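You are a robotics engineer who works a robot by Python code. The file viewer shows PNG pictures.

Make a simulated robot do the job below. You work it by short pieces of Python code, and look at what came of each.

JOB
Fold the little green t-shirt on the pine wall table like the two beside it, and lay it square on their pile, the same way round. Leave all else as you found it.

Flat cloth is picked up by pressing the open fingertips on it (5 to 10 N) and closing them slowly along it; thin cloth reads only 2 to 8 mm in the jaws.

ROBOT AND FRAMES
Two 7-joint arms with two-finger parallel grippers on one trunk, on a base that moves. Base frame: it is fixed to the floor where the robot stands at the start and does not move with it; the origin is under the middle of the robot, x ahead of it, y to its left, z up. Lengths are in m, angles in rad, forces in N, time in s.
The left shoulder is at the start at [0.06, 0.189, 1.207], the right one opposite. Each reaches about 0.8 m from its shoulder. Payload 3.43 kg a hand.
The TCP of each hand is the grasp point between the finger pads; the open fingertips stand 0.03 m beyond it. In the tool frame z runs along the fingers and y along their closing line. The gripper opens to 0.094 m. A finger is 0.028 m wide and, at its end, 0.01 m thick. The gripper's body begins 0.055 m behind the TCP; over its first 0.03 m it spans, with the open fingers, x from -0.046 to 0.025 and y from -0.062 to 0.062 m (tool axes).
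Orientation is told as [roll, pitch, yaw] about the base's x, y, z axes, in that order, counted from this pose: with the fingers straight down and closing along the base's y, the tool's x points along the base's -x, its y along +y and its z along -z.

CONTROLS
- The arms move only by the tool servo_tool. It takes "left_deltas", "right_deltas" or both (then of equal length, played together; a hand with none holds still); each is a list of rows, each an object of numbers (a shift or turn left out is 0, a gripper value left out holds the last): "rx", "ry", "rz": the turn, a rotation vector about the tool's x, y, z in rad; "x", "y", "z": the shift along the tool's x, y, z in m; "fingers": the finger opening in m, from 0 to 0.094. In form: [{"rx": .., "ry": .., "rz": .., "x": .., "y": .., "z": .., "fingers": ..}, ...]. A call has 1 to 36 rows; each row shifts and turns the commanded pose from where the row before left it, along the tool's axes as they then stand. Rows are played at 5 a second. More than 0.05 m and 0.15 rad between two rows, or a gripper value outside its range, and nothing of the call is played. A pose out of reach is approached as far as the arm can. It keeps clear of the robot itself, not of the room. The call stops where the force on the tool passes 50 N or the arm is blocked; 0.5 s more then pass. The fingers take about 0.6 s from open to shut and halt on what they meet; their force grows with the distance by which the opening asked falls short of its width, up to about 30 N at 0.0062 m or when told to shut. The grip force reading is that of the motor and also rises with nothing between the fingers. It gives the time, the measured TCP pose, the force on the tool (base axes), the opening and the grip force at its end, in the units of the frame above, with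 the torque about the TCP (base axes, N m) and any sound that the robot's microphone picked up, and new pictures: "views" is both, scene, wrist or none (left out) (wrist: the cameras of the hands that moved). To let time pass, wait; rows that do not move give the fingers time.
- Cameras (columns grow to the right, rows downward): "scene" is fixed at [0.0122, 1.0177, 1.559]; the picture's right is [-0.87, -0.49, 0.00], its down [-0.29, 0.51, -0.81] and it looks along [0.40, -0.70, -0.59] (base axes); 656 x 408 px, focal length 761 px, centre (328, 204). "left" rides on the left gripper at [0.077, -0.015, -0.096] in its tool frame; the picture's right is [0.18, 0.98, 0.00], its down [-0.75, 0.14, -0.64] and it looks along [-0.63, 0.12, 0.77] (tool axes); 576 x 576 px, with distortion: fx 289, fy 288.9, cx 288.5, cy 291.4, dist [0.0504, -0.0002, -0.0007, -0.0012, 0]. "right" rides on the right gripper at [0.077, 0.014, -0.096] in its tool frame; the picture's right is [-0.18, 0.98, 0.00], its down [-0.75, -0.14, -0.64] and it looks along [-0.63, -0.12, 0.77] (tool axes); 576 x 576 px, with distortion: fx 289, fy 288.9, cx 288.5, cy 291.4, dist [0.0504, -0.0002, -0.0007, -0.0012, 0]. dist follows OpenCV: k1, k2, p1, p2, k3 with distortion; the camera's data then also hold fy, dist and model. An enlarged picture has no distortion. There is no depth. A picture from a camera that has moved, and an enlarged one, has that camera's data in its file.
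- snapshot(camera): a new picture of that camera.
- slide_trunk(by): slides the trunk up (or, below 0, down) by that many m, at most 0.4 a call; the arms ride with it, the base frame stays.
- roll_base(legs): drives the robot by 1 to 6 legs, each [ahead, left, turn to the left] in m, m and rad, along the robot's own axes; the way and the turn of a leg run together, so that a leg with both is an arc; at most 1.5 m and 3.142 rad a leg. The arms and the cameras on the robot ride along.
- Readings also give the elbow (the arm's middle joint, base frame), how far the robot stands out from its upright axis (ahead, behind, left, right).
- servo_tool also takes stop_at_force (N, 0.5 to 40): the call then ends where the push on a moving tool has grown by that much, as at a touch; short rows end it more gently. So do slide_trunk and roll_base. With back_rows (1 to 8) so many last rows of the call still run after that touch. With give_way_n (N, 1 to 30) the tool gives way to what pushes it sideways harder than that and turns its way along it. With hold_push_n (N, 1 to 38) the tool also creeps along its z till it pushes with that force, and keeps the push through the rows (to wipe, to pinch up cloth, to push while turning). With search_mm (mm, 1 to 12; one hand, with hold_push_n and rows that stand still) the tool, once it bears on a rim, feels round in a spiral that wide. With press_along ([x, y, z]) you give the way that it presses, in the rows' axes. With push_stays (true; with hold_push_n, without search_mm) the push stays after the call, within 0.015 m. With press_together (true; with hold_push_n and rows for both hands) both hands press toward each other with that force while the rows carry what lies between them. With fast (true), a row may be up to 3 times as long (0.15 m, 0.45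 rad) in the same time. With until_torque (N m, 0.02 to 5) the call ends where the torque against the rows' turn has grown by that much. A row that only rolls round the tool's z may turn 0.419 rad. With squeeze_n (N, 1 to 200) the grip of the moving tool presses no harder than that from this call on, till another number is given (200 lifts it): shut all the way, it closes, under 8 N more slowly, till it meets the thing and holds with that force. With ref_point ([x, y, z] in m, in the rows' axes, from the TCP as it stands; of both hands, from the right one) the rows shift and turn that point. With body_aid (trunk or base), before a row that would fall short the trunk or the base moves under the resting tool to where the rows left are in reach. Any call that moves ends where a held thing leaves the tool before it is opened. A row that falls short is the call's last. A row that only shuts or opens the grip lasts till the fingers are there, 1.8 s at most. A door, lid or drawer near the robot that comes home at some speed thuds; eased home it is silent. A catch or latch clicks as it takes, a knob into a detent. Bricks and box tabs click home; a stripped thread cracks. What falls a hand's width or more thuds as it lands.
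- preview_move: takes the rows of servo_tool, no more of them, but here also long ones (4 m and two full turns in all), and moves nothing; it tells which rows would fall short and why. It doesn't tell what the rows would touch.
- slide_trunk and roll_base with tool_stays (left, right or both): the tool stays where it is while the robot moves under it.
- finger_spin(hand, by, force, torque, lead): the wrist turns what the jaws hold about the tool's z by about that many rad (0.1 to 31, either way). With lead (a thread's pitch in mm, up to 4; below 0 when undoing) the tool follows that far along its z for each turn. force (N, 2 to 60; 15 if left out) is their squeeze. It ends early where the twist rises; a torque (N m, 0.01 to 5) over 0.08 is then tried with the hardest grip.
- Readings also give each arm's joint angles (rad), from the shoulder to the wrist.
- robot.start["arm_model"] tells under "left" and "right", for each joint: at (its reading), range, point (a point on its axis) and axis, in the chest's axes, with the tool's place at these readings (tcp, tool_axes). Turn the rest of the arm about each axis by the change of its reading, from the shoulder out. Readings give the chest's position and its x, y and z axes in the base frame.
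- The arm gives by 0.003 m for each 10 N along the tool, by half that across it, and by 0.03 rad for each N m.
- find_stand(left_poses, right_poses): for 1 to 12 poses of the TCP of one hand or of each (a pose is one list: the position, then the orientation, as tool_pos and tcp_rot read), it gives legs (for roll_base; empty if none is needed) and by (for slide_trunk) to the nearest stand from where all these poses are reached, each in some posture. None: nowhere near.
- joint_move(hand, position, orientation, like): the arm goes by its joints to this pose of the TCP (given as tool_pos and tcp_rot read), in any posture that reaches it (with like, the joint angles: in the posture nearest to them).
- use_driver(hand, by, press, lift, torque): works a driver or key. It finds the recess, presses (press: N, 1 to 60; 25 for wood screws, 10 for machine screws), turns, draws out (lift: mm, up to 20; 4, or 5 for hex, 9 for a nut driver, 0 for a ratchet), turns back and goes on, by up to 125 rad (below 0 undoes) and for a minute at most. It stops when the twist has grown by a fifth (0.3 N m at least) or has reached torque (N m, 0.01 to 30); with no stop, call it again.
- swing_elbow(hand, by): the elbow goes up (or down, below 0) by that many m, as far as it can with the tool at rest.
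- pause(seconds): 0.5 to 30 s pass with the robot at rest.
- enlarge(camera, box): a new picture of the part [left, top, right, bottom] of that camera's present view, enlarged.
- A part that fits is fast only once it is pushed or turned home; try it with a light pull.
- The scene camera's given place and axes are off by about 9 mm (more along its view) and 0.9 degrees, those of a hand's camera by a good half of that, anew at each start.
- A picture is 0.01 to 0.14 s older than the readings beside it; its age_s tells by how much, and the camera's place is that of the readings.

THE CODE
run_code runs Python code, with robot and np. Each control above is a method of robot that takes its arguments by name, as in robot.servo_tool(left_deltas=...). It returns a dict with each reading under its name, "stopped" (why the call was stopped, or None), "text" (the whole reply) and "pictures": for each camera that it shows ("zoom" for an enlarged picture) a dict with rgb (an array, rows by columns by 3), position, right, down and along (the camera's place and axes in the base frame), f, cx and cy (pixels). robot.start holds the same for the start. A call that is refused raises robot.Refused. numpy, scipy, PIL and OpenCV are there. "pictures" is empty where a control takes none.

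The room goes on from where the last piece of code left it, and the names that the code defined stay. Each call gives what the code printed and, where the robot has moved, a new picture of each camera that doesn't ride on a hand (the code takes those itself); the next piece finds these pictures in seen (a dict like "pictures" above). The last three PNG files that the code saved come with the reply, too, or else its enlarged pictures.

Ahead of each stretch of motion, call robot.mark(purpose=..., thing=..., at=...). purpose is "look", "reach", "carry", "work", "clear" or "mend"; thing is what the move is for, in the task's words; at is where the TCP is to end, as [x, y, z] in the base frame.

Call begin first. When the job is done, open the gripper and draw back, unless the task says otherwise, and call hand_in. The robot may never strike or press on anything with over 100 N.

Request:
begin()

```text
The code runs in /workdir/runs/start0.
time: 0.0
left_tool_pos: [0.3015, 0.4543, 0.9819]
left_tcp_rot: [-0.009, 0.005, -0.005]
left_force: [0.0, 0.0, 0.0]
left_moment: [0.0, 0.0, 0.0]
left_width: 0.0939
left_gripper_force: 0.1
left_joint angles: [0.834, 0.452, 0.454, 1.81, 0.003, 0.433, -0.841]
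left_elbow: [0.2052, 0.3492, 1.421]
right_tool_pos: [0.3511, 0.0254, 0.9919]
right_tcp_rot: [-0.005, 0.002, 0.005]
right_force: [0.0, 0.0, 0.0]
right_moment: [0.0, 0.0, 0.0]
right_width: 0.0939
right_gripper_force: 0.0
right_joint angles: [-0.635, 0.457, 0.4, 1.841, -0.007, 0.445, 0.635]
right_elbow: [0.2311, -0.0629, 1.4269]
trunk travel left (down, up): [-0.779, 0.211]
robot x, y, heading: [0.0012, 0.0016, 0.002]
stands out: [0.4, 0.23, 0.52, 0.28]
chest position: [0.0014, 0.0016, 1.2069]
chest axes: [[1.0, 0.0, -0.0012], [0.0, 1.0, -0.0015], [0.0012, 0.0015, 1.0]]
at 0 s; pictures: scene
```

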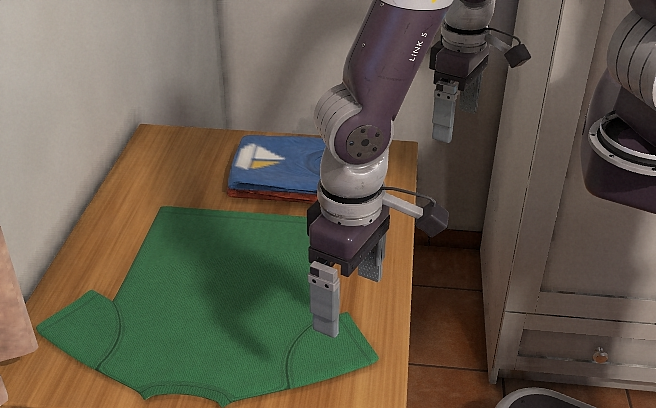

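```python
import numpy as np, cv2
from PIL import Image
print(robot.start.keys())
print(robot.start['text'])
P={}
for c in ['scene','left','right']:
    r=robot.snapshot(camera=c)
    p=r['pictures'][c]; P[c]=p
    print(c,{k:v for k,v in p.items() if k!='rgb'})
    im=Image.fromarray(p['rgb'])
    im.resize((im.width*2,im.height*2),Image.LANCZOS).save(f'{c}0.png')
print(robot.start['arm_model'])
```

```text
dict_keys(['stopped', 'text', 'time', 'left_tool_pos', 'left_tcp_rot', 'left_force', 'left_moment', 'left_width', 'left_gripper_force', 'left_joint angles', 'left_elbow', 'right_tool_pos', 'right_tcp_rot', 'right_force', 'right_moment', 'right_width', 'right_gripper_force', 'right_joint angles', 'right_elbow', 'trunk travel left (down, up)', 'robot x, y, heading', 'stands out', 'chest position', 'chest axes', 'pictures', 'arm_model'])
time: 0.0
left_tool_pos: [0.3015, 0.4543, 0.9819]
left_tcp_rot: [-0.009, 0.005, -0.005]
left_force: [0.0, 0.0, 0.0]
left_moment: [0.0, 0.0, 0.0]
left_width: 0.0939
left_gripper_force: 0.1
left_joint angles: [0.834, 0.452, 0.454, 1.81, 0.003, 0.433, -0.841]
left_elbow: [0.2052, 0.3492, 1.421]
right_tool_pos: [0.3511, 0.0254, 0.9919]
right_tcp_rot: [-0.005, 0.002, 0.005]
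right_force: [0.0, 0.0, 0.0]
right_moment: [0.0, 0.0, 0.0]
right_width: 0.0939
right_gripper_force: 0.0
right_joint angles: [-0.635, 0.457, 0.4, 1.841, -0.007, 0.445, 0.635]
right_elbow: [0.2311, -0.0629, 1.4269]
trunk travel left (down, up): [-0.779, 0.211]
robot x, y, heading: [0.0012, 0.0016, 0.002]
stands out: [0.4, 0.23, 0.52, 0.28]
chest position: [0.0014, 0.0016, 1.2069]
chest axes: [[1.0, 0.0, -0.0012], [0.0, 1.0, -0.0015], [0.0012, 0.0015, 1.0]]
scene {'position': array([0.0122, 1.0177, 1.559 ]), 'right': array([-0.8714, -0.4906,  0.    ]), 'down': array([-0.2891,  0.5134, -0.808 ]), 'along': array([ 0.3964, -0.7041, -0.5892]), 'f': 761.3, 'cx': 328.0, 'cy': 204.0, 'age_s': 0.037}
left {'position': array([0.2257, 0.4417, 1.0785]), 'right': array([-0.1803,  0.9836, -0.0094]), 'down': array([0.7581, 0.145 , 0.6359]), 'along': array([ 0.6267,  0.1075, -0.7718]), 'f': 289.0, 'cx': 288.5, 'cy': 291.4, 'fy': 288.9, 'dist': array([ 0.0504, -0.0002, -0.0007, -0.0012,  0.    ]), 'model': 'radial', 'age_s': 0.035}
right {'position': array([0.2741, 0.0398, 1.0875]), 'right': array([ 0.1786,  0.9839, -0.0071]), 'down': array([ 0.7555, -0.1326,  0.6415]), 'along': array([ 0.6303, -0.12  , -0.767 ]), 'f': 289.0, 'cx': 288.5, 'cy': 291.4, 'fy': 288.9, 'dist': array([ 0.0504, -0.0002, -0.0007, -0.0012,  0.    ]), 'model': 'radial', 'age_s': 0.03}
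{'left': {'at': [0.83374, 0.45221, 0.45448, 1.81008, 0.00419, 0.43319, -0.84212], 'range': [[-2.25147, 2.25147], [-0.31416, 2.70526], [-0.45379, 1.65806], [0.03491, 2.56563], [-2.86234, 2.86234], [-2.00713, 0.95993], [-3.00197, 3.00197]], 'point': [[0.0587, 0.1872, -0.0992], [0.0586, 0.187, 0.0008], [0.105, 0.2382, 0.1437], [0.2034, 0.3465, 0.2145], [0.2487, 0.3964, 0.1501], [0.2998, 0.4527, -0.0174], [0.2996, 0.4523, -0.0874]], 'axis': [[-0.0012, -0.0015, 1.0], [-0.7404, 0.6722, 0.0001], [-0.7404, 0.6722, 0.0001], [-0.7404, 0.6722, 0.0001], [-0.2781, -0.3065, 0.9103], [-0.7429, 0.6694, -0.0016], [0.0031, 0.0059, 1.0]], 'slides': [False, False, False, False, False, False, False], 'tcp': [0.2992, 0.4515, -0.2224], 'tool_axes': [[-1.0, 0.0046, 0.0031], [0.0046, 1.0, -0.0059], [-0.0031, -0.0059, -1.0]]}, 'right': {'at': [-0.6346, 0.45763, 0.4002, 1.8415, -0.00663, 0.44471, 0.63582], 'range': [[-2.25147, 2.25147], [-0.31416, 2.70526], [-0.45379, 1.65806], [0.03491, 2.56563], [-2.86234, 2.86234], [-2.00713, 0.95993], [-3.00197, 3.00197]], 'point': [[0.0587, -0.1905, -0.0998], [0.0586, -0.1906, 0.0002], [0.1149, -0.1493, 0.1427], [0.2298, -0.0647, 0.2206], [0.2849, -0.0241, 0.1574], [0.3485, 0.0229, -0.0087], [0.3486, 0.0227, -0.0787]], 'axis': [[0.0012, 0.0015, -1.0], [-0.5929, 0.8053, 0.0005], [-0.5929, 0.8053, 0.0005], [-0.5929, 0.8053, 0.0005], [0.3458, 0.2552, -0.9029], [-0.5977, 0.8017, -0.0023], [0.001, -0.0022, -1.0]], 'slides': [False, False, False, False, False, False, False], 'tcp': [0.3487, 0.0224, -0.2137], 'tool_axes': [[-1.0, -0.0049, -0.001], [-0.0049, 1.0, -0.0022], [0.001, -0.0022, -1.0]]}}
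at 0 s; pictures: scene0.png, left0.png, right0.png
```

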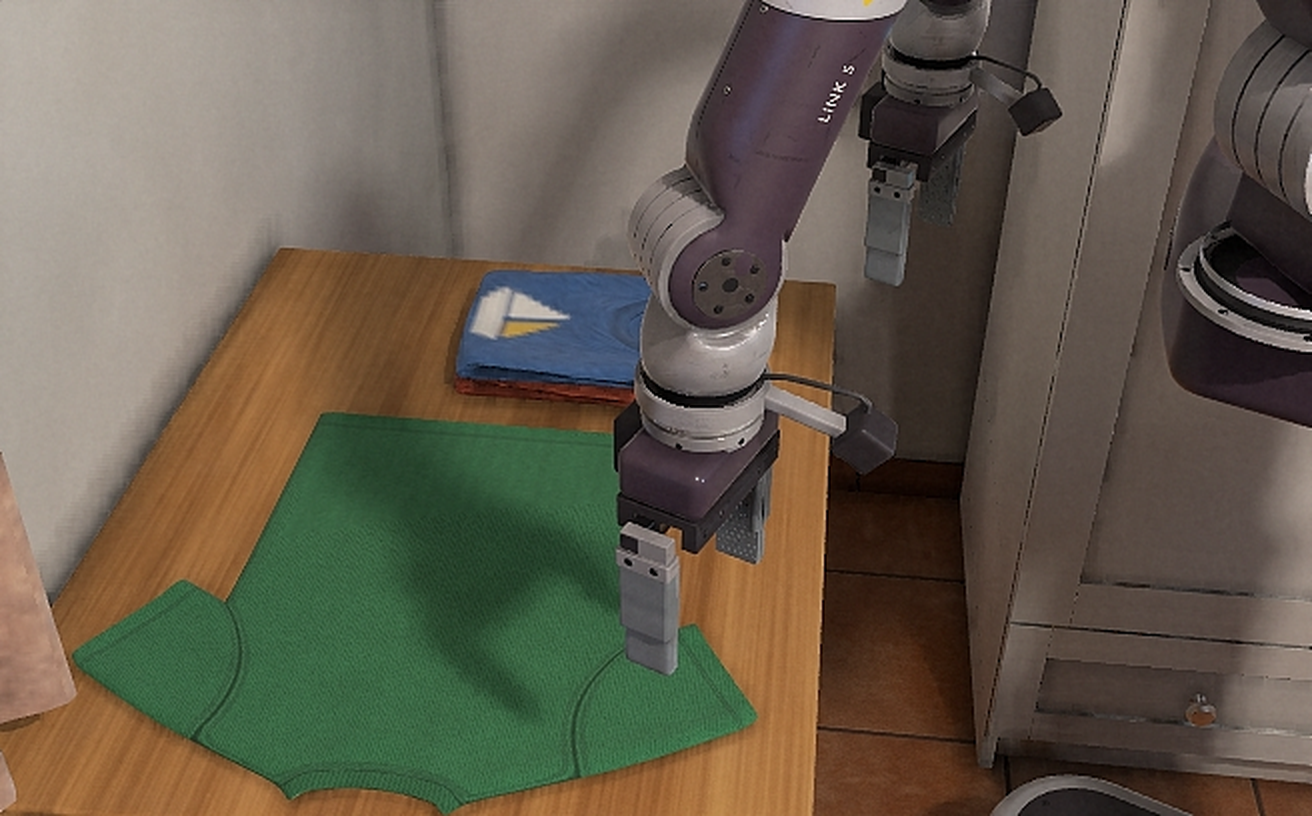

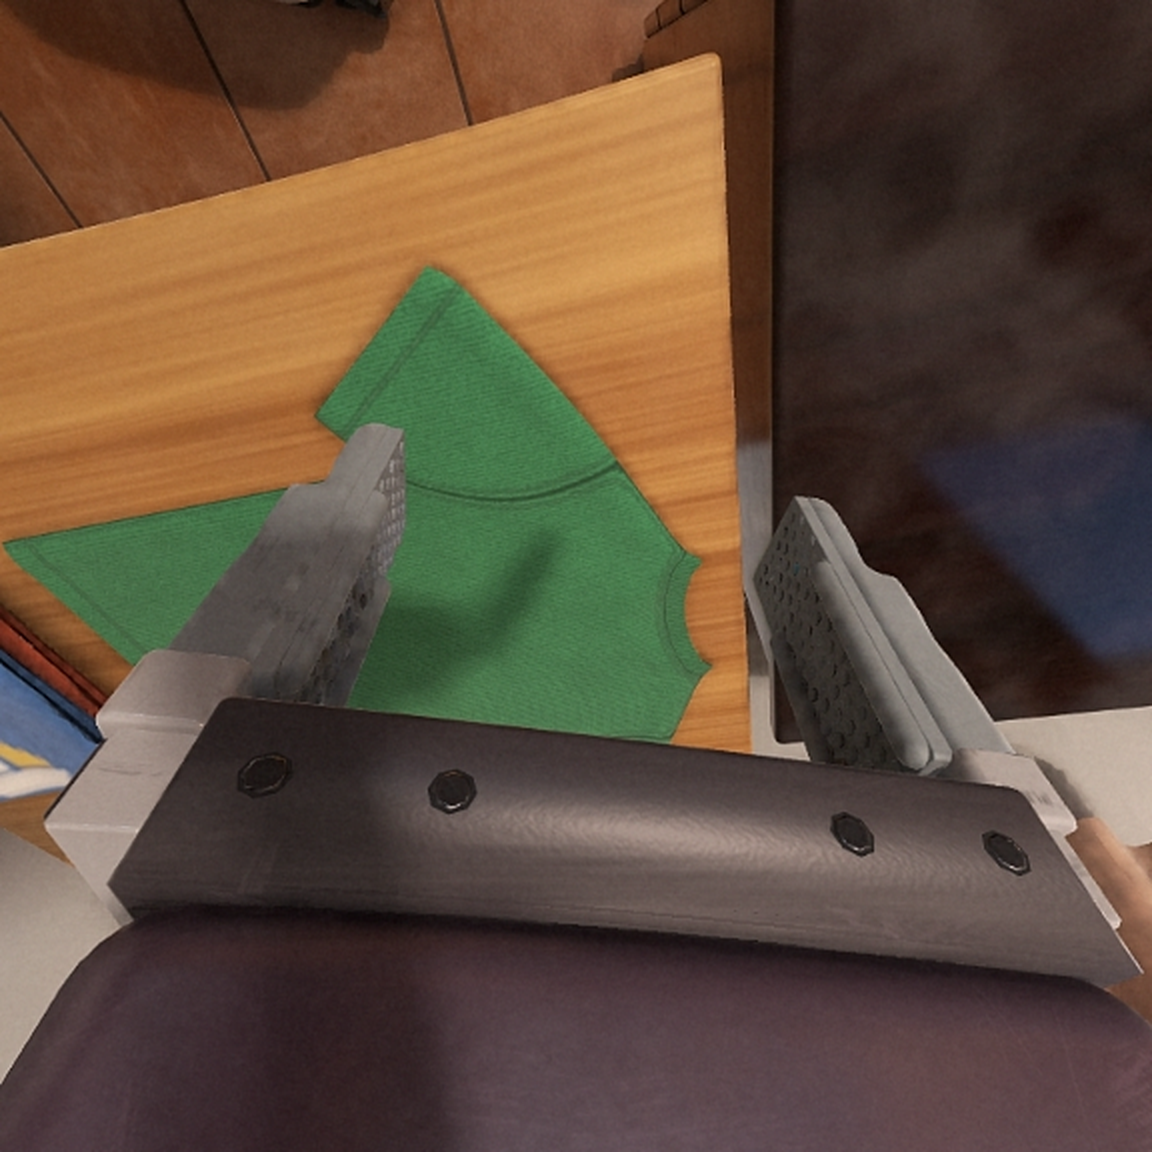

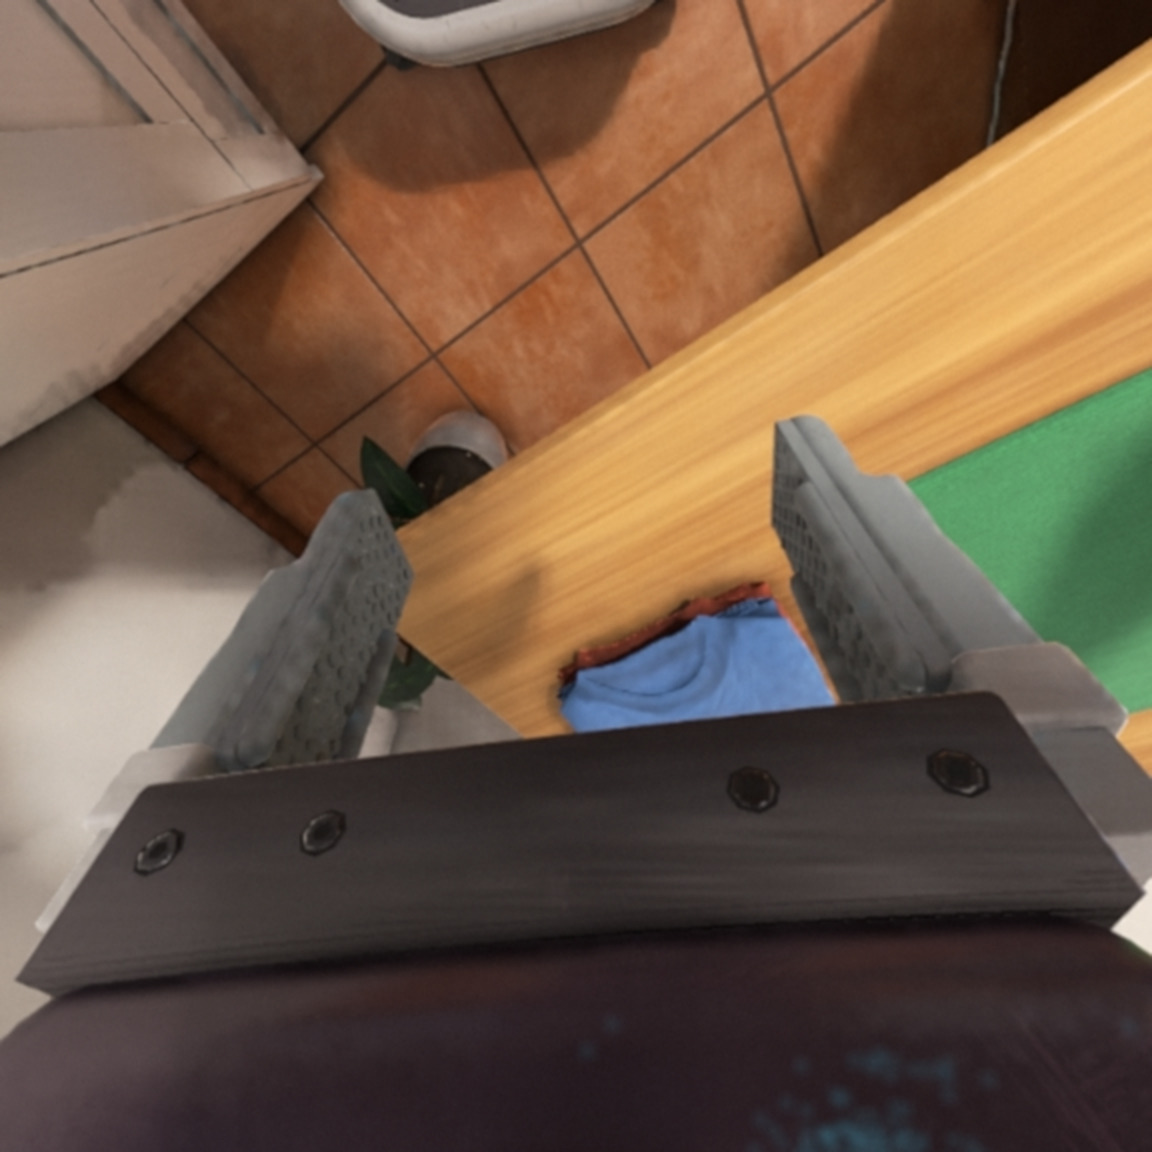

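```python
Z={}
def zoom(cam,box,name):
    r=robot.enlarge(camera=cam,box=box)
    p=r['pictures']['zoom']; Z[name]=p
    Image.fromarray(p['rgb']).save(name+'.png')
    print(name,p['rgb'].shape,{k:v for k,v in p.items() if k!='rgb'})
    return p
zoom('scene',[215,120,345,215],'pile_s')
zoom('right',[260,265,440,385],'pile_r')
zoom('left',[0,280,100,420],'pile_l')
```

```text
pile_s (408, 656, 3) {'position': array([0.0122, 1.0177, 1.559 ]), 'right': array([-0.8714, -0.4906,  0.    ]), 'down': array([-0.2891,  0.5134, -0.808 ]), 'along': array([ 0.3964, -0.7041, -0.5892]), 'f': 3269.7, 'cx': 534.1, 'cy': 360.8, 'age_s': 0.037}
pile_r (576, 576, 3) {'position': array([0.2741, 0.0398, 1.0875]), 'right': array([ 0.1786,  0.9839, -0.0071]), 'down': array([ 0.7555, -0.1326,  0.6415]), 'along': array([ 0.6303, -0.12  , -0.767 ]), 'f': 934.2, 'cx': 91.9, 'cy': 179.9, 'age_s': 0.03}
pile_l (576, 576, 3) {'position': array([0.2257, 0.4417, 1.0785]), 'right': array([-0.1803,  0.9836, -0.0094]), 'down': array([0.7581, 0.145 , 0.6359]), 'along': array([ 0.6267,  0.1075, -0.7718]), 'f': 1223.7, 'cx': 1185.5, 'cy': 46.7, 'age_s': 0.035}
at 0 s; pictures: pile_s.png, pile_r.png, pile_l.png
```

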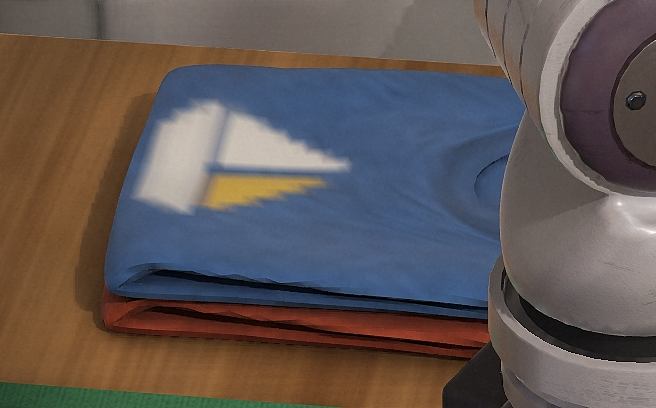

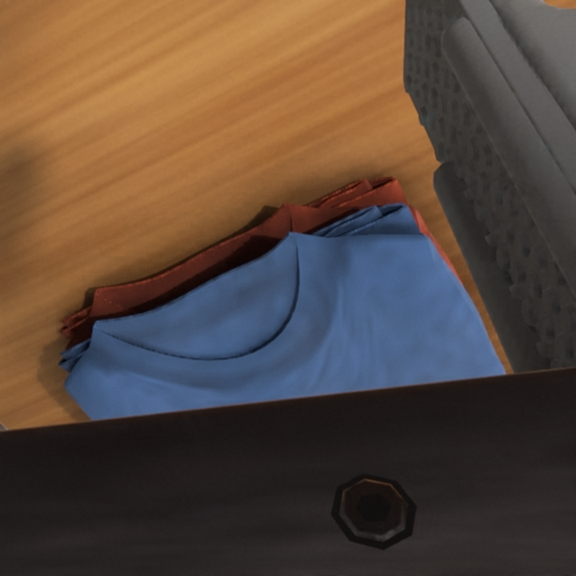

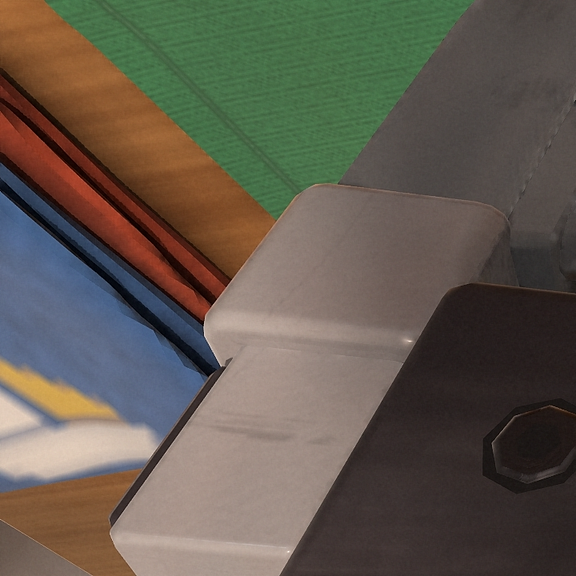

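```python
def ray(p,u,v):
    if 'dist' in p and p['dist'] is not None:
        K=np.array([[p['f'],0,p['cx']],[0,p.get('fy',p['f']),p['cy']],[0,0,1]])
        x,y=cv2.undistortPoints(np.array([[[u,v]]],float),K,np.array(p['dist']))[0,0]
    else:
        x=(u-p['cx'])/p['f']; y=(v-p['cy'])/p['f']
    d=np.array(p['along'])+x*np.array(p['right'])+y*np.array(p['down'])
    return np.array(p['position']),d/np.linalg.norm(d)
def onz(p,u,v,z):
    o,d=ray(p,u,v); return o+d*(z-o[2])/d[2]
def tri(obs):
    A=np.zeros((3,3));b=np.zeros(3);R=[]
    for p,u,v in obs:
        o,d=ray(p,u,v);M=np.eye(3)-np.outer(d,d);A+=M;b+=M@o;R.append((o,M))
    X=np.linalg.solve(A,b)
    return X,[np.linalg.norm(M@(X-o)) for o,M in R]
def proj(p,X):
    X=np.atleast_2d(X)-np.array(p['position'])
    c=np.stack([X@p['right'],X@p['down'],X@p['along']],-1)
    x=c[:,0]/c[:,2];y=c[:,1]/c[:,2]
    if 'dist' in p and p['dist'] is not None:
        k1,k2,p1,p2,k3=p['dist'];r2=x*x+y*y;f=1+k1*r2+k2*r2**2+k3*r2**3
        x,y=x*f+2*p1*x*y+p2*(r2+2*x*x),y*f+p1*(r2+2*y*y)+2*p2*x*y
    return np.stack([p['f']*x+p['cx'],p.get('fy',p['f'])*y+p['cy']],-1),c[:,2]
np.set_printoptions(precision=4,suppress=True)
h=lambda a:(a[0]/2-0.25,a[1]/2-0.25)
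for s,l in [((757,718),(430,265)),((695,625),(315,414)),((578,777),(618,463)),((447,814),(700,561)),((290,799),(712,665))]:
    print(tri([(P['scene'],*h(s)),(P['left'],*h(l))]))
print('table corner',tri([(P['scene'],*h((836,283))),(P['right'],*h((398,530)))]))
def ortho(p,z,x0=0.1,x1=1.0,y0=-0.45,y1=0.75,res=0.001,name=None,grid=True):
    # image: up=+x, left=+y
    xs=np.arange(x1,x0,-res);ys=np.arange(y1,y0,-res)
    Xg,Yg=np.meshgrid(xs,ys,indexing='ij')
    uv,dz=proj(p,np.stack([Xg.ravel(),Yg.ravel(),np.full(Xg.size,z)],-1))
    uv[dz<0.02]=-10
    m=uv.reshape(*Xg.shape,2).astype(np.float32)
    im=cv2.remap(p['rgb'],m[...,0],m[...,1],cv2.INTER_CUBIC)
    im=np.ascontiguousarray(im)
    if grid:
        ov=im.copy()
        for x in np.arange(np.ceil(x0*20)/20,x1,0.05):
            r=int(round((x1-x)/res));cv2.line(ov,(0,r),(im.shape[1],r),(255,255,255),1);cv2.putText(im,f'{x:.2f}',(2,r-2),0,0.4,(255,255,0),1);cv2.putText(ov,f'{x:.2f}',(2,r-2),0,0.4,(255,255,0),1)
        for y in np.arange(np.ceil(y0*20)/20,y1,0.05):
            c=int(round((y1-y)/res));cv2.line(ov,(c,0),(c,im.shape[0]),(255,255,255),1);cv2.putText(im,f'{y:.2f}',(c+2,12),0,0.4,(255,255,0),1);cv2.putText(ov,f'{y:.2f}',(c+2,12),0,0.4,(255,255,0),1)
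        im=cv2.addWeighted(im,0.75,ov,0.25,0)
    if name: Image.fromarray(im).save(name+'.png')
    return im
```

```text
(array([0.2897, 0.3896, 0.8105]), [np.float64(0.0008118786067467737), np.float64(0.0008118786067467265)])
(array([0.3634, 0.3373, 0.8137]), [np.float64(0.0014274364859065435), np.float64(0.0014274364859065965)])
(array([0.3662, 0.4859, 0.8053]), [np.float64(0.00234975499990252), np.float64(0.0023497549999025747)])
(array([0.4222, 0.549 , 0.8028]), [np.float64(0.002692807000171824), np.float64(0.0026928070001716996)])
(array([0.514 , 0.5873, 0.7997]), [np.float64(0.004668779815918345), np.float64(0.004668779815918191)])
table corner (array([ 0.4409, -0.0891,  0.8346]), [np.float64(0.009740258069829697), np.float64(0.00974025806982952)])
at 0 s; pictures: none, as the robot has not moved
```

```python
for c in ['scene','left','right']:
    ortho(P[c],0.805,name='o_'+c,y0=-0.4,y1=0.75,x0=0.1,x1=1.05)
```

```text
at 0 s; pictures: o_scene.png, o_left.png, o_right.png
```

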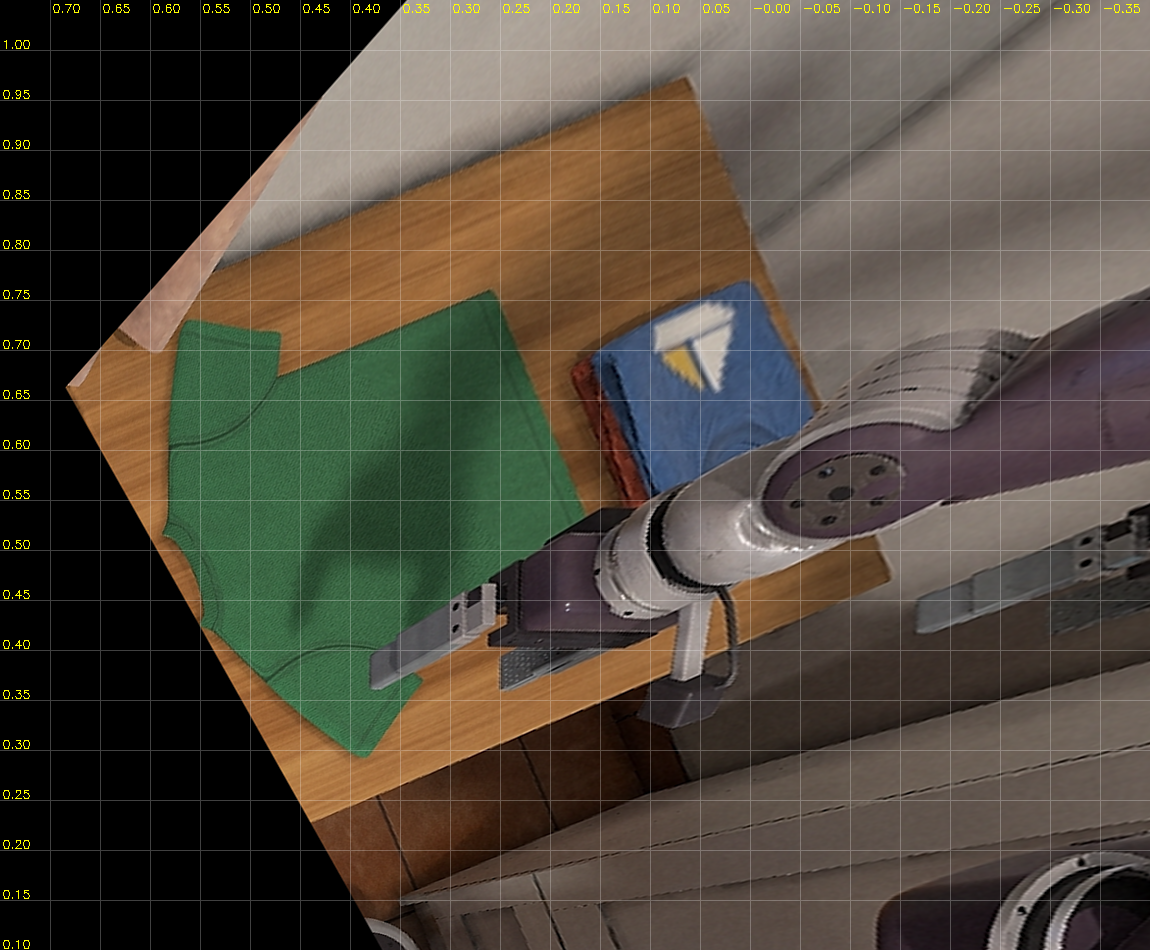

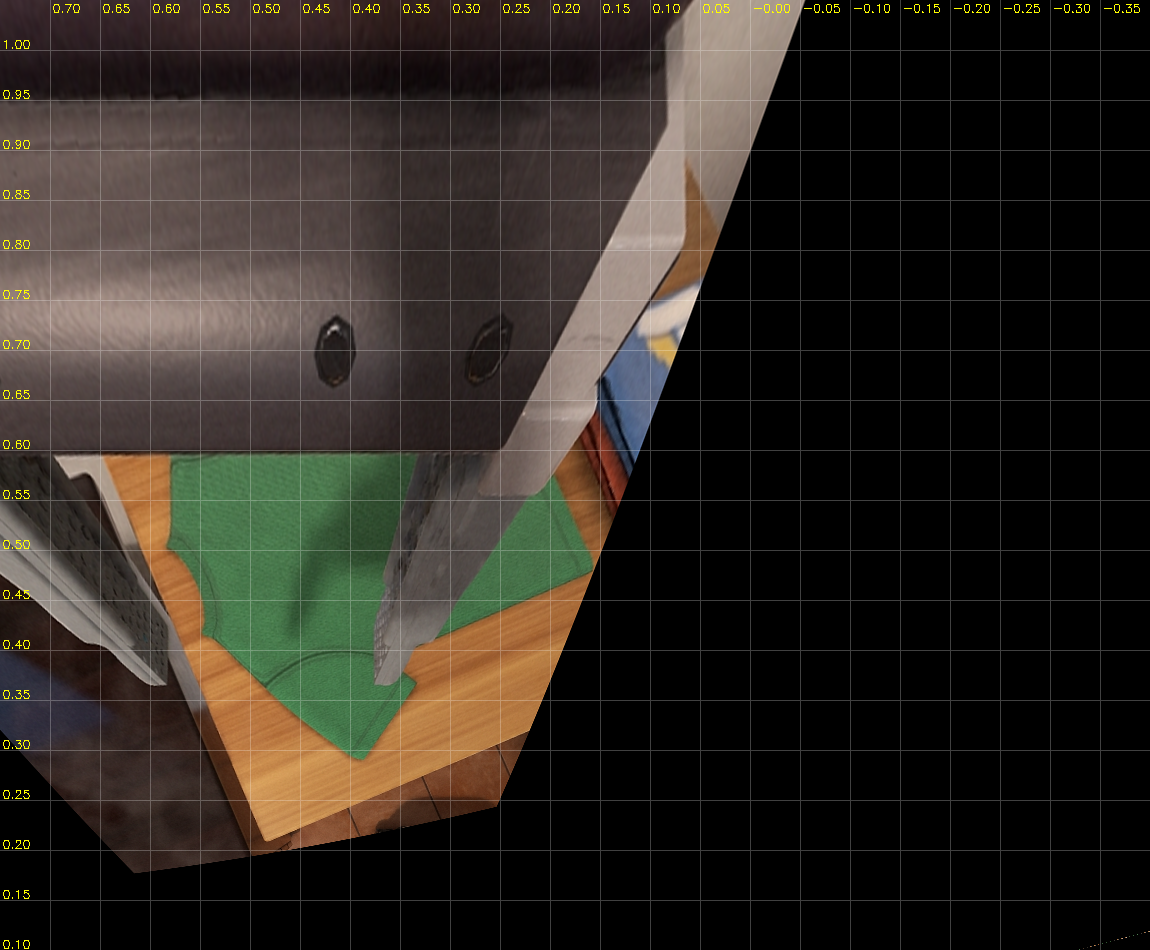

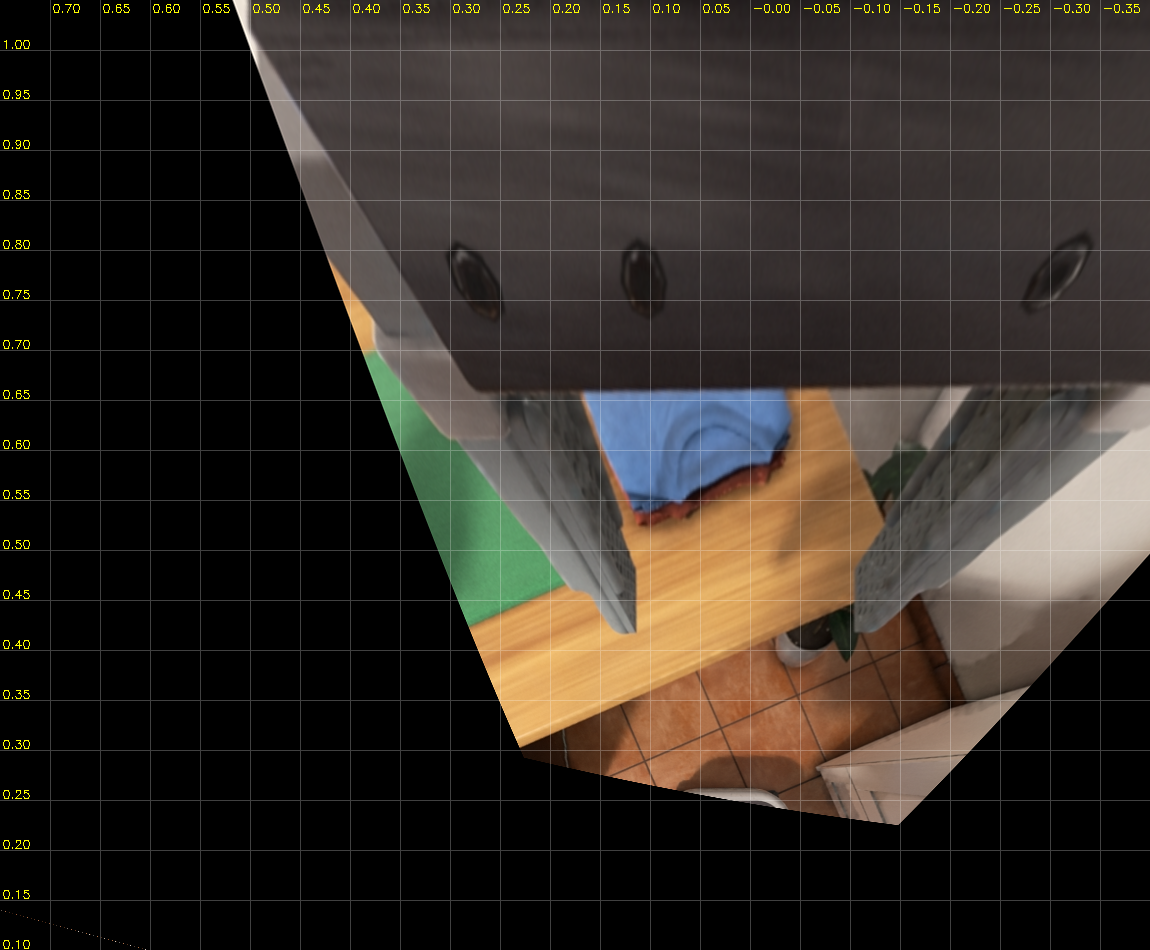

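```python
zoom('scene',[0,215,160,408],'curt_s')
zoom('left',[456,330,576,560],'curt_l')
zoom('left',[290,240,400,380],'neck_l')
```

```text
curt_s (408, 656, 3) {'position': array([0.0122, 1.0177, 1.559 ]), 'right': array([-0.8714, -0.4906,  0.    ]), 'down': array([-0.2891,  0.5134, -0.808 ]), 'along': array([ 0.3964, -0.7041, -0.5892]), 'f': 1609.5, 'cx': 693.4, 'cy': -23.3, 'age_s': 0.037}
curt_l (576, 576, 3) {'position': array([0.2257, 0.4417, 1.0785]), 'right': array([-0.1803,  0.9836, -0.0094]), 'down': array([0.7581, 0.145 , 0.6359]), 'along': array([ 0.6267,  0.1075, -0.7718]), 'f': 761.9, 'cx': -162.3, 'cy': -98.1, 'age_s': 0.035}
neck_l (576, 576, 3) {'position': array([0.2257, 0.4417, 1.0785]), 'right': array([-0.1803,  0.9836, -0.0094]), 'down': array([0.7581, 0.145 , 0.6359]), 'along': array([ 0.6267,  0.1075, -0.7718]), 'f': 1192.3, 'cx': 56.2, 'cy': 211.7, 'age_s': 0.035}
at 0 s; pictures: curt_s.png, curt_l.png, neck_l.png
```

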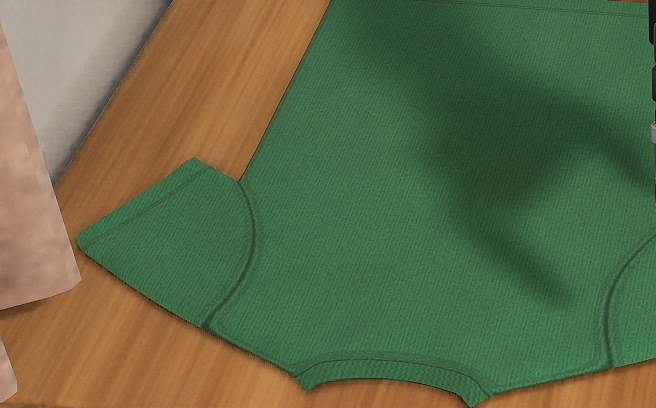

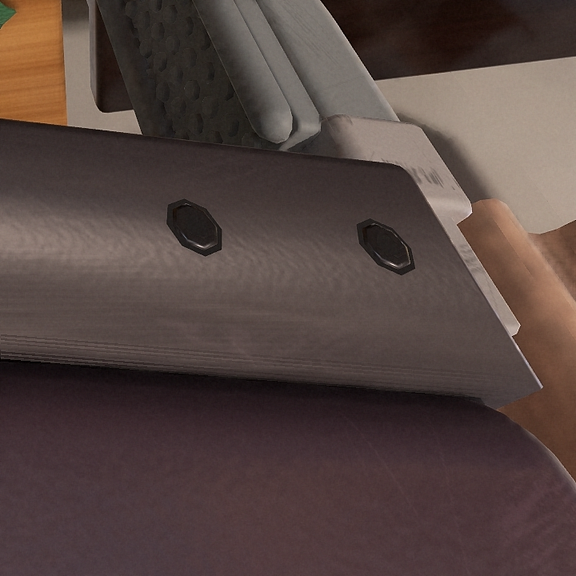

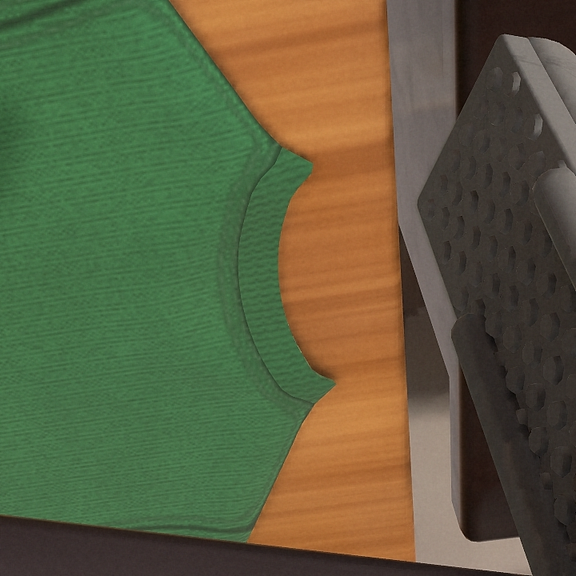

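```python
print('curtain',tri([(Z['curt_s'],81,283),(Z['curt_l'],497,201)]))
print('wardrobe corner r',onz(P['right'],*h((320,175)),0.08),'s',onz(P['scene'],*h((985,765)),0.0))
print(tri([(P['right'],*h((320,175))),(P['scene'],*h((985,765)))]))
for c in ['scene','left','right']:
    ortho(P[c],0.0,name='f_'+c,y0=-1.0,y1=1.3,x0=-0.6,x1=1.4,res=0.002,grid=False)
    im=cv2.imread('f_'+c+'.png')
    for x in np.arange(-0.6,1.4,0.2):
        r=int(round((1.4-x)/0.002));cv2.line(im,(0,r),(im.shape[1],r),(200,200,200),1);cv2.putText(im,f'{x:.1f}',(2,r-2),0,0.5,(0,255,255),1)
    for y in np.arange(-1.0,1.3,0.2):
        cc=int(round((1.3-y)/0.002));cv2.line(im,(cc,0),(cc,im.shape[0]),(200,200,200),1);cv2.putText(im,f'{y:.1f}',(cc+2,14),0,0.5,(0,255,255),1)
    cv2.imwrite('f_'+c+'.png',im)
```

```text
curtain (array([0.4748, 0.7143, 0.9698]), [np.float64(0.05339112291435653), np.float64(0.053391122914356576)])
wardrobe corner r [ 0.3059 -0.3395  0.08  ] s [ 0.294  -0.3638  0.    ]
(array([ 0.3032, -0.3787, -0.0192]), [np.float64(0.006064742944564052), np.float64(0.006064742944564019)])
at 0 s; pictures: f_scene.png, f_left.png, f_right.png
```

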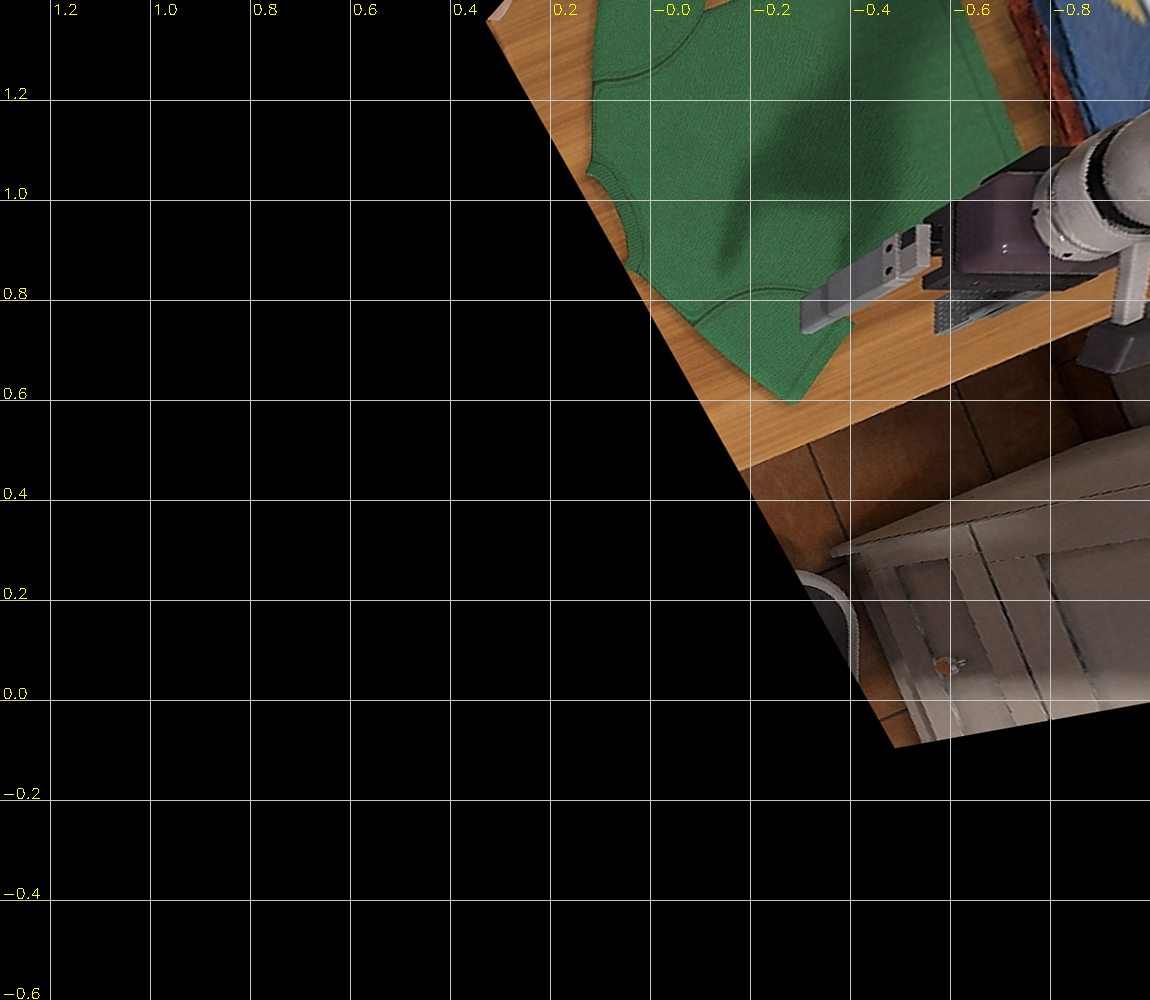

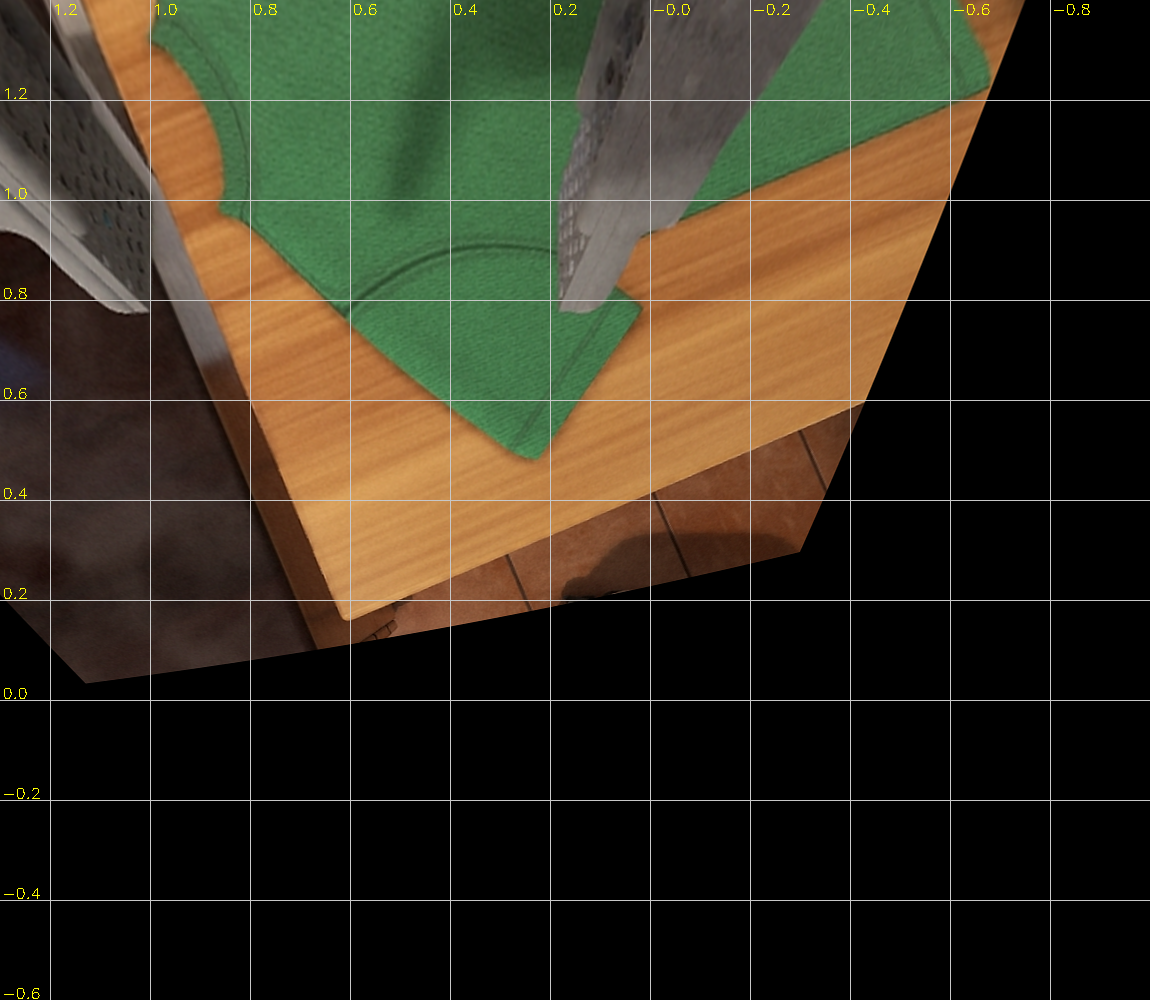

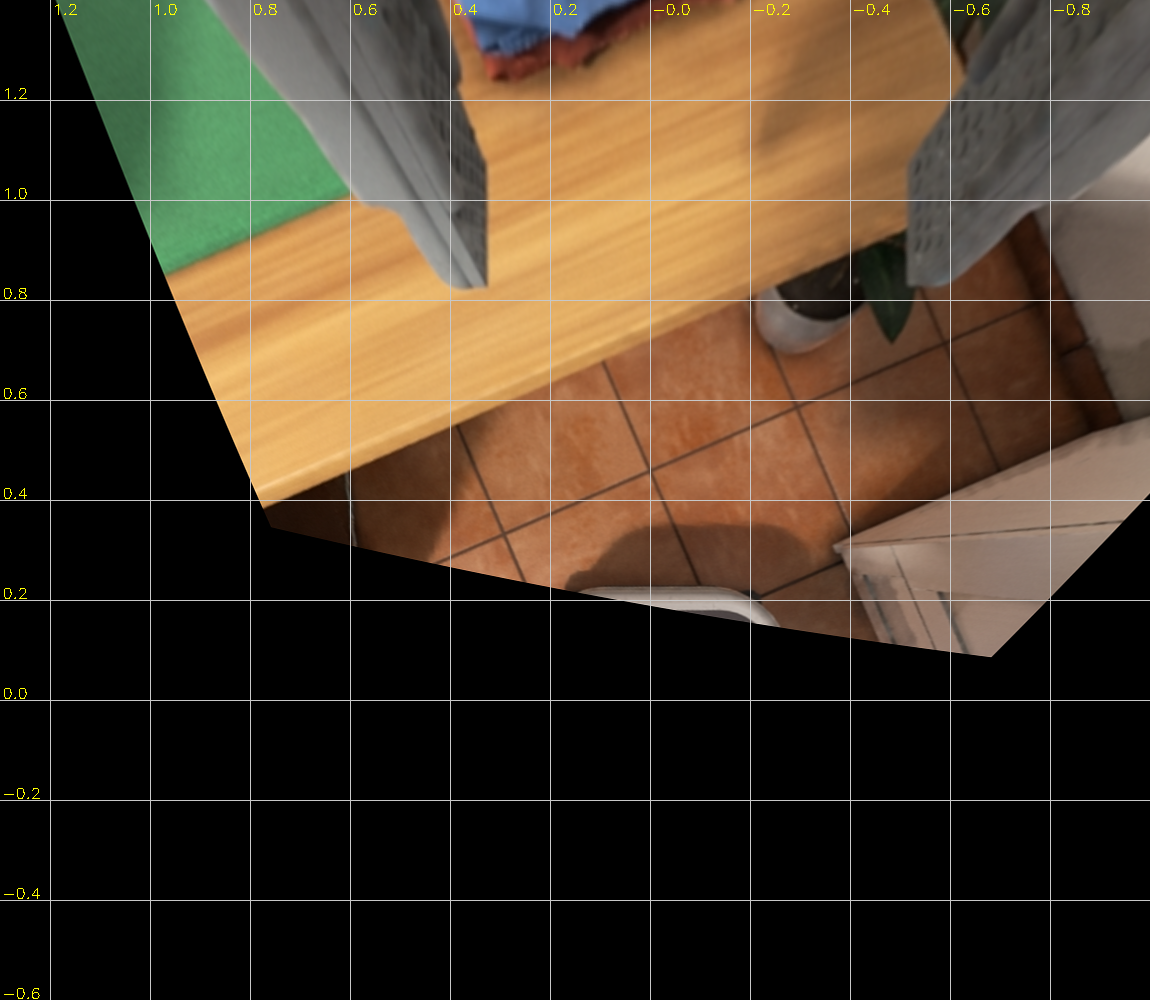

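```python
def bright(name,g=0.55):
    a=np.array(Image.open(name+'.png')).astype(float)/255
    Image.fromarray((a**g*255).astype(np.uint8)).save(name+'.png')
zoom('left',[270,0,420,110],'fl_l');bright('fl_l')
zoom('right',[416,0,576,130],'fl_r');bright('fl_r')
zoom('scene',[480,0,656,408],'body_s');bright('body_s',0.7)
```

```text
fl_l (576, 576, 3) {'position': array([0.2257, 0.4417, 1.0785]), 'right': array([-0.1803,  0.9836, -0.0094]), 'down': array([0.7581, 0.145 , 0.6359]), 'along': array([ 0.6267,  0.1075, -0.7718]), 'f': 1139.6, 'cx': 70.8, 'cy': 1104.1, 'age_s': 0.035}
fl_r (576, 576, 3) {'position': array([0.2741, 0.0398, 1.0875]), 'right': array([ 0.1786,  0.9839, -0.0071]), 'down': array([ 0.7555, -0.1326,  0.6415]), 'along': array([ 0.6303, -0.12  , -0.767 ]), 'f': 1101.4, 'cx': -462.3, 'cy': 1067.1, 'age_s': 0.03}
body_s (408, 656, 3) {'position': array([0.0122, 1.0177, 1.559 ]), 'right': array([-0.8714, -0.4906,  0.    ]), 'down': array([-0.2891,  0.5134, -0.808 ]), 'along': array([ 0.3964, -0.7041, -0.5892]), 'f': 761.3, 'cx': 328.0, 'cy': 204.0, 'age_s': 0.037}
at 0 s; pictures: fl_l.png, fl_r.png, body_s.png
```

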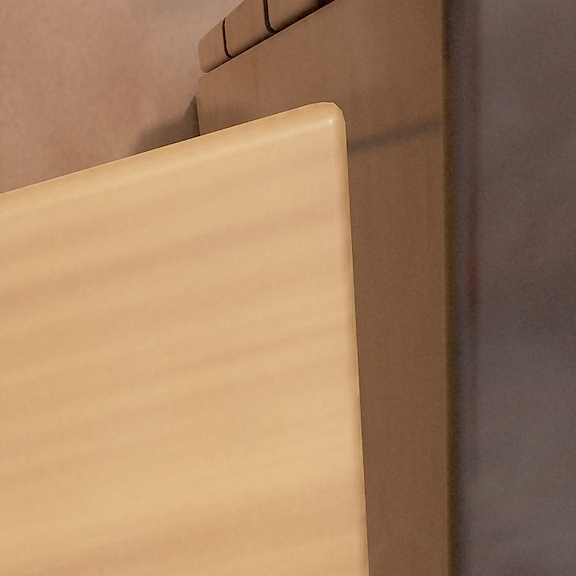

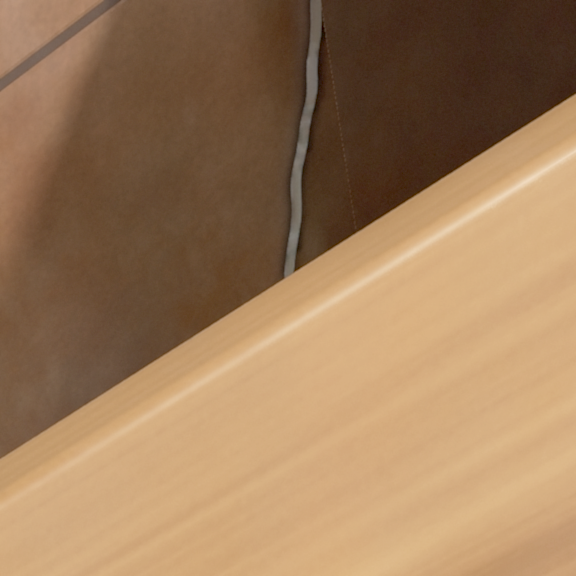

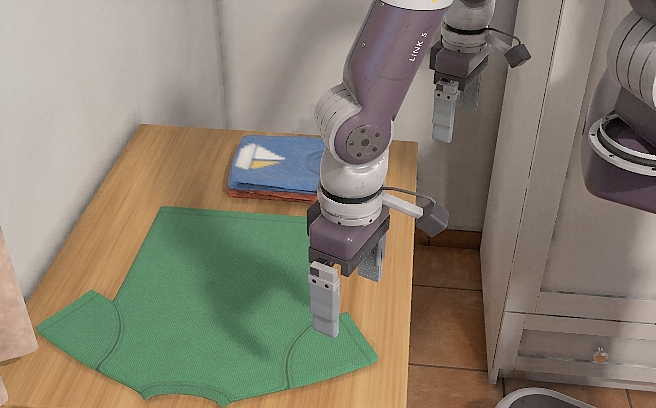

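```python
im=ortho(P['scene'],0.805,name='o_scene2',y0=-0.4,y1=0.5,x0=-0.3,x1=0.5)
zoom('scene',[0,190,200,408],'sA')
zoom('scene',[200,280,400,408],'sB')
```

```text
sA (408, 656, 3) {'position': array([0.0122, 1.0177, 1.559 ]), 'right': array([-0.8714, -0.4906,  0.    ]), 'down': array([-0.2891,  0.5134, -0.808 ]), 'along': array([ 0.3964, -0.7041, -0.5892]), 'f': 1424.9, 'cx': 613.9, 'cy': 26.2, 'age_s': 0.037}
sB (408, 656, 3) {'position': array([0.0122, 1.0177, 1.559 ]), 'right': array([-0.8714, -0.4906,  0.    ]), 'down': array([-0.2891,  0.5134, -0.808 ]), 'along': array([ 0.3964, -0.7041, -0.5892]), 'f': 2426.8, 'cx': 417.2, 'cy': -242.2, 'age_s': 0.037}
at 0 s; pictures: o_scene2.png, sA.png, sB.png
```

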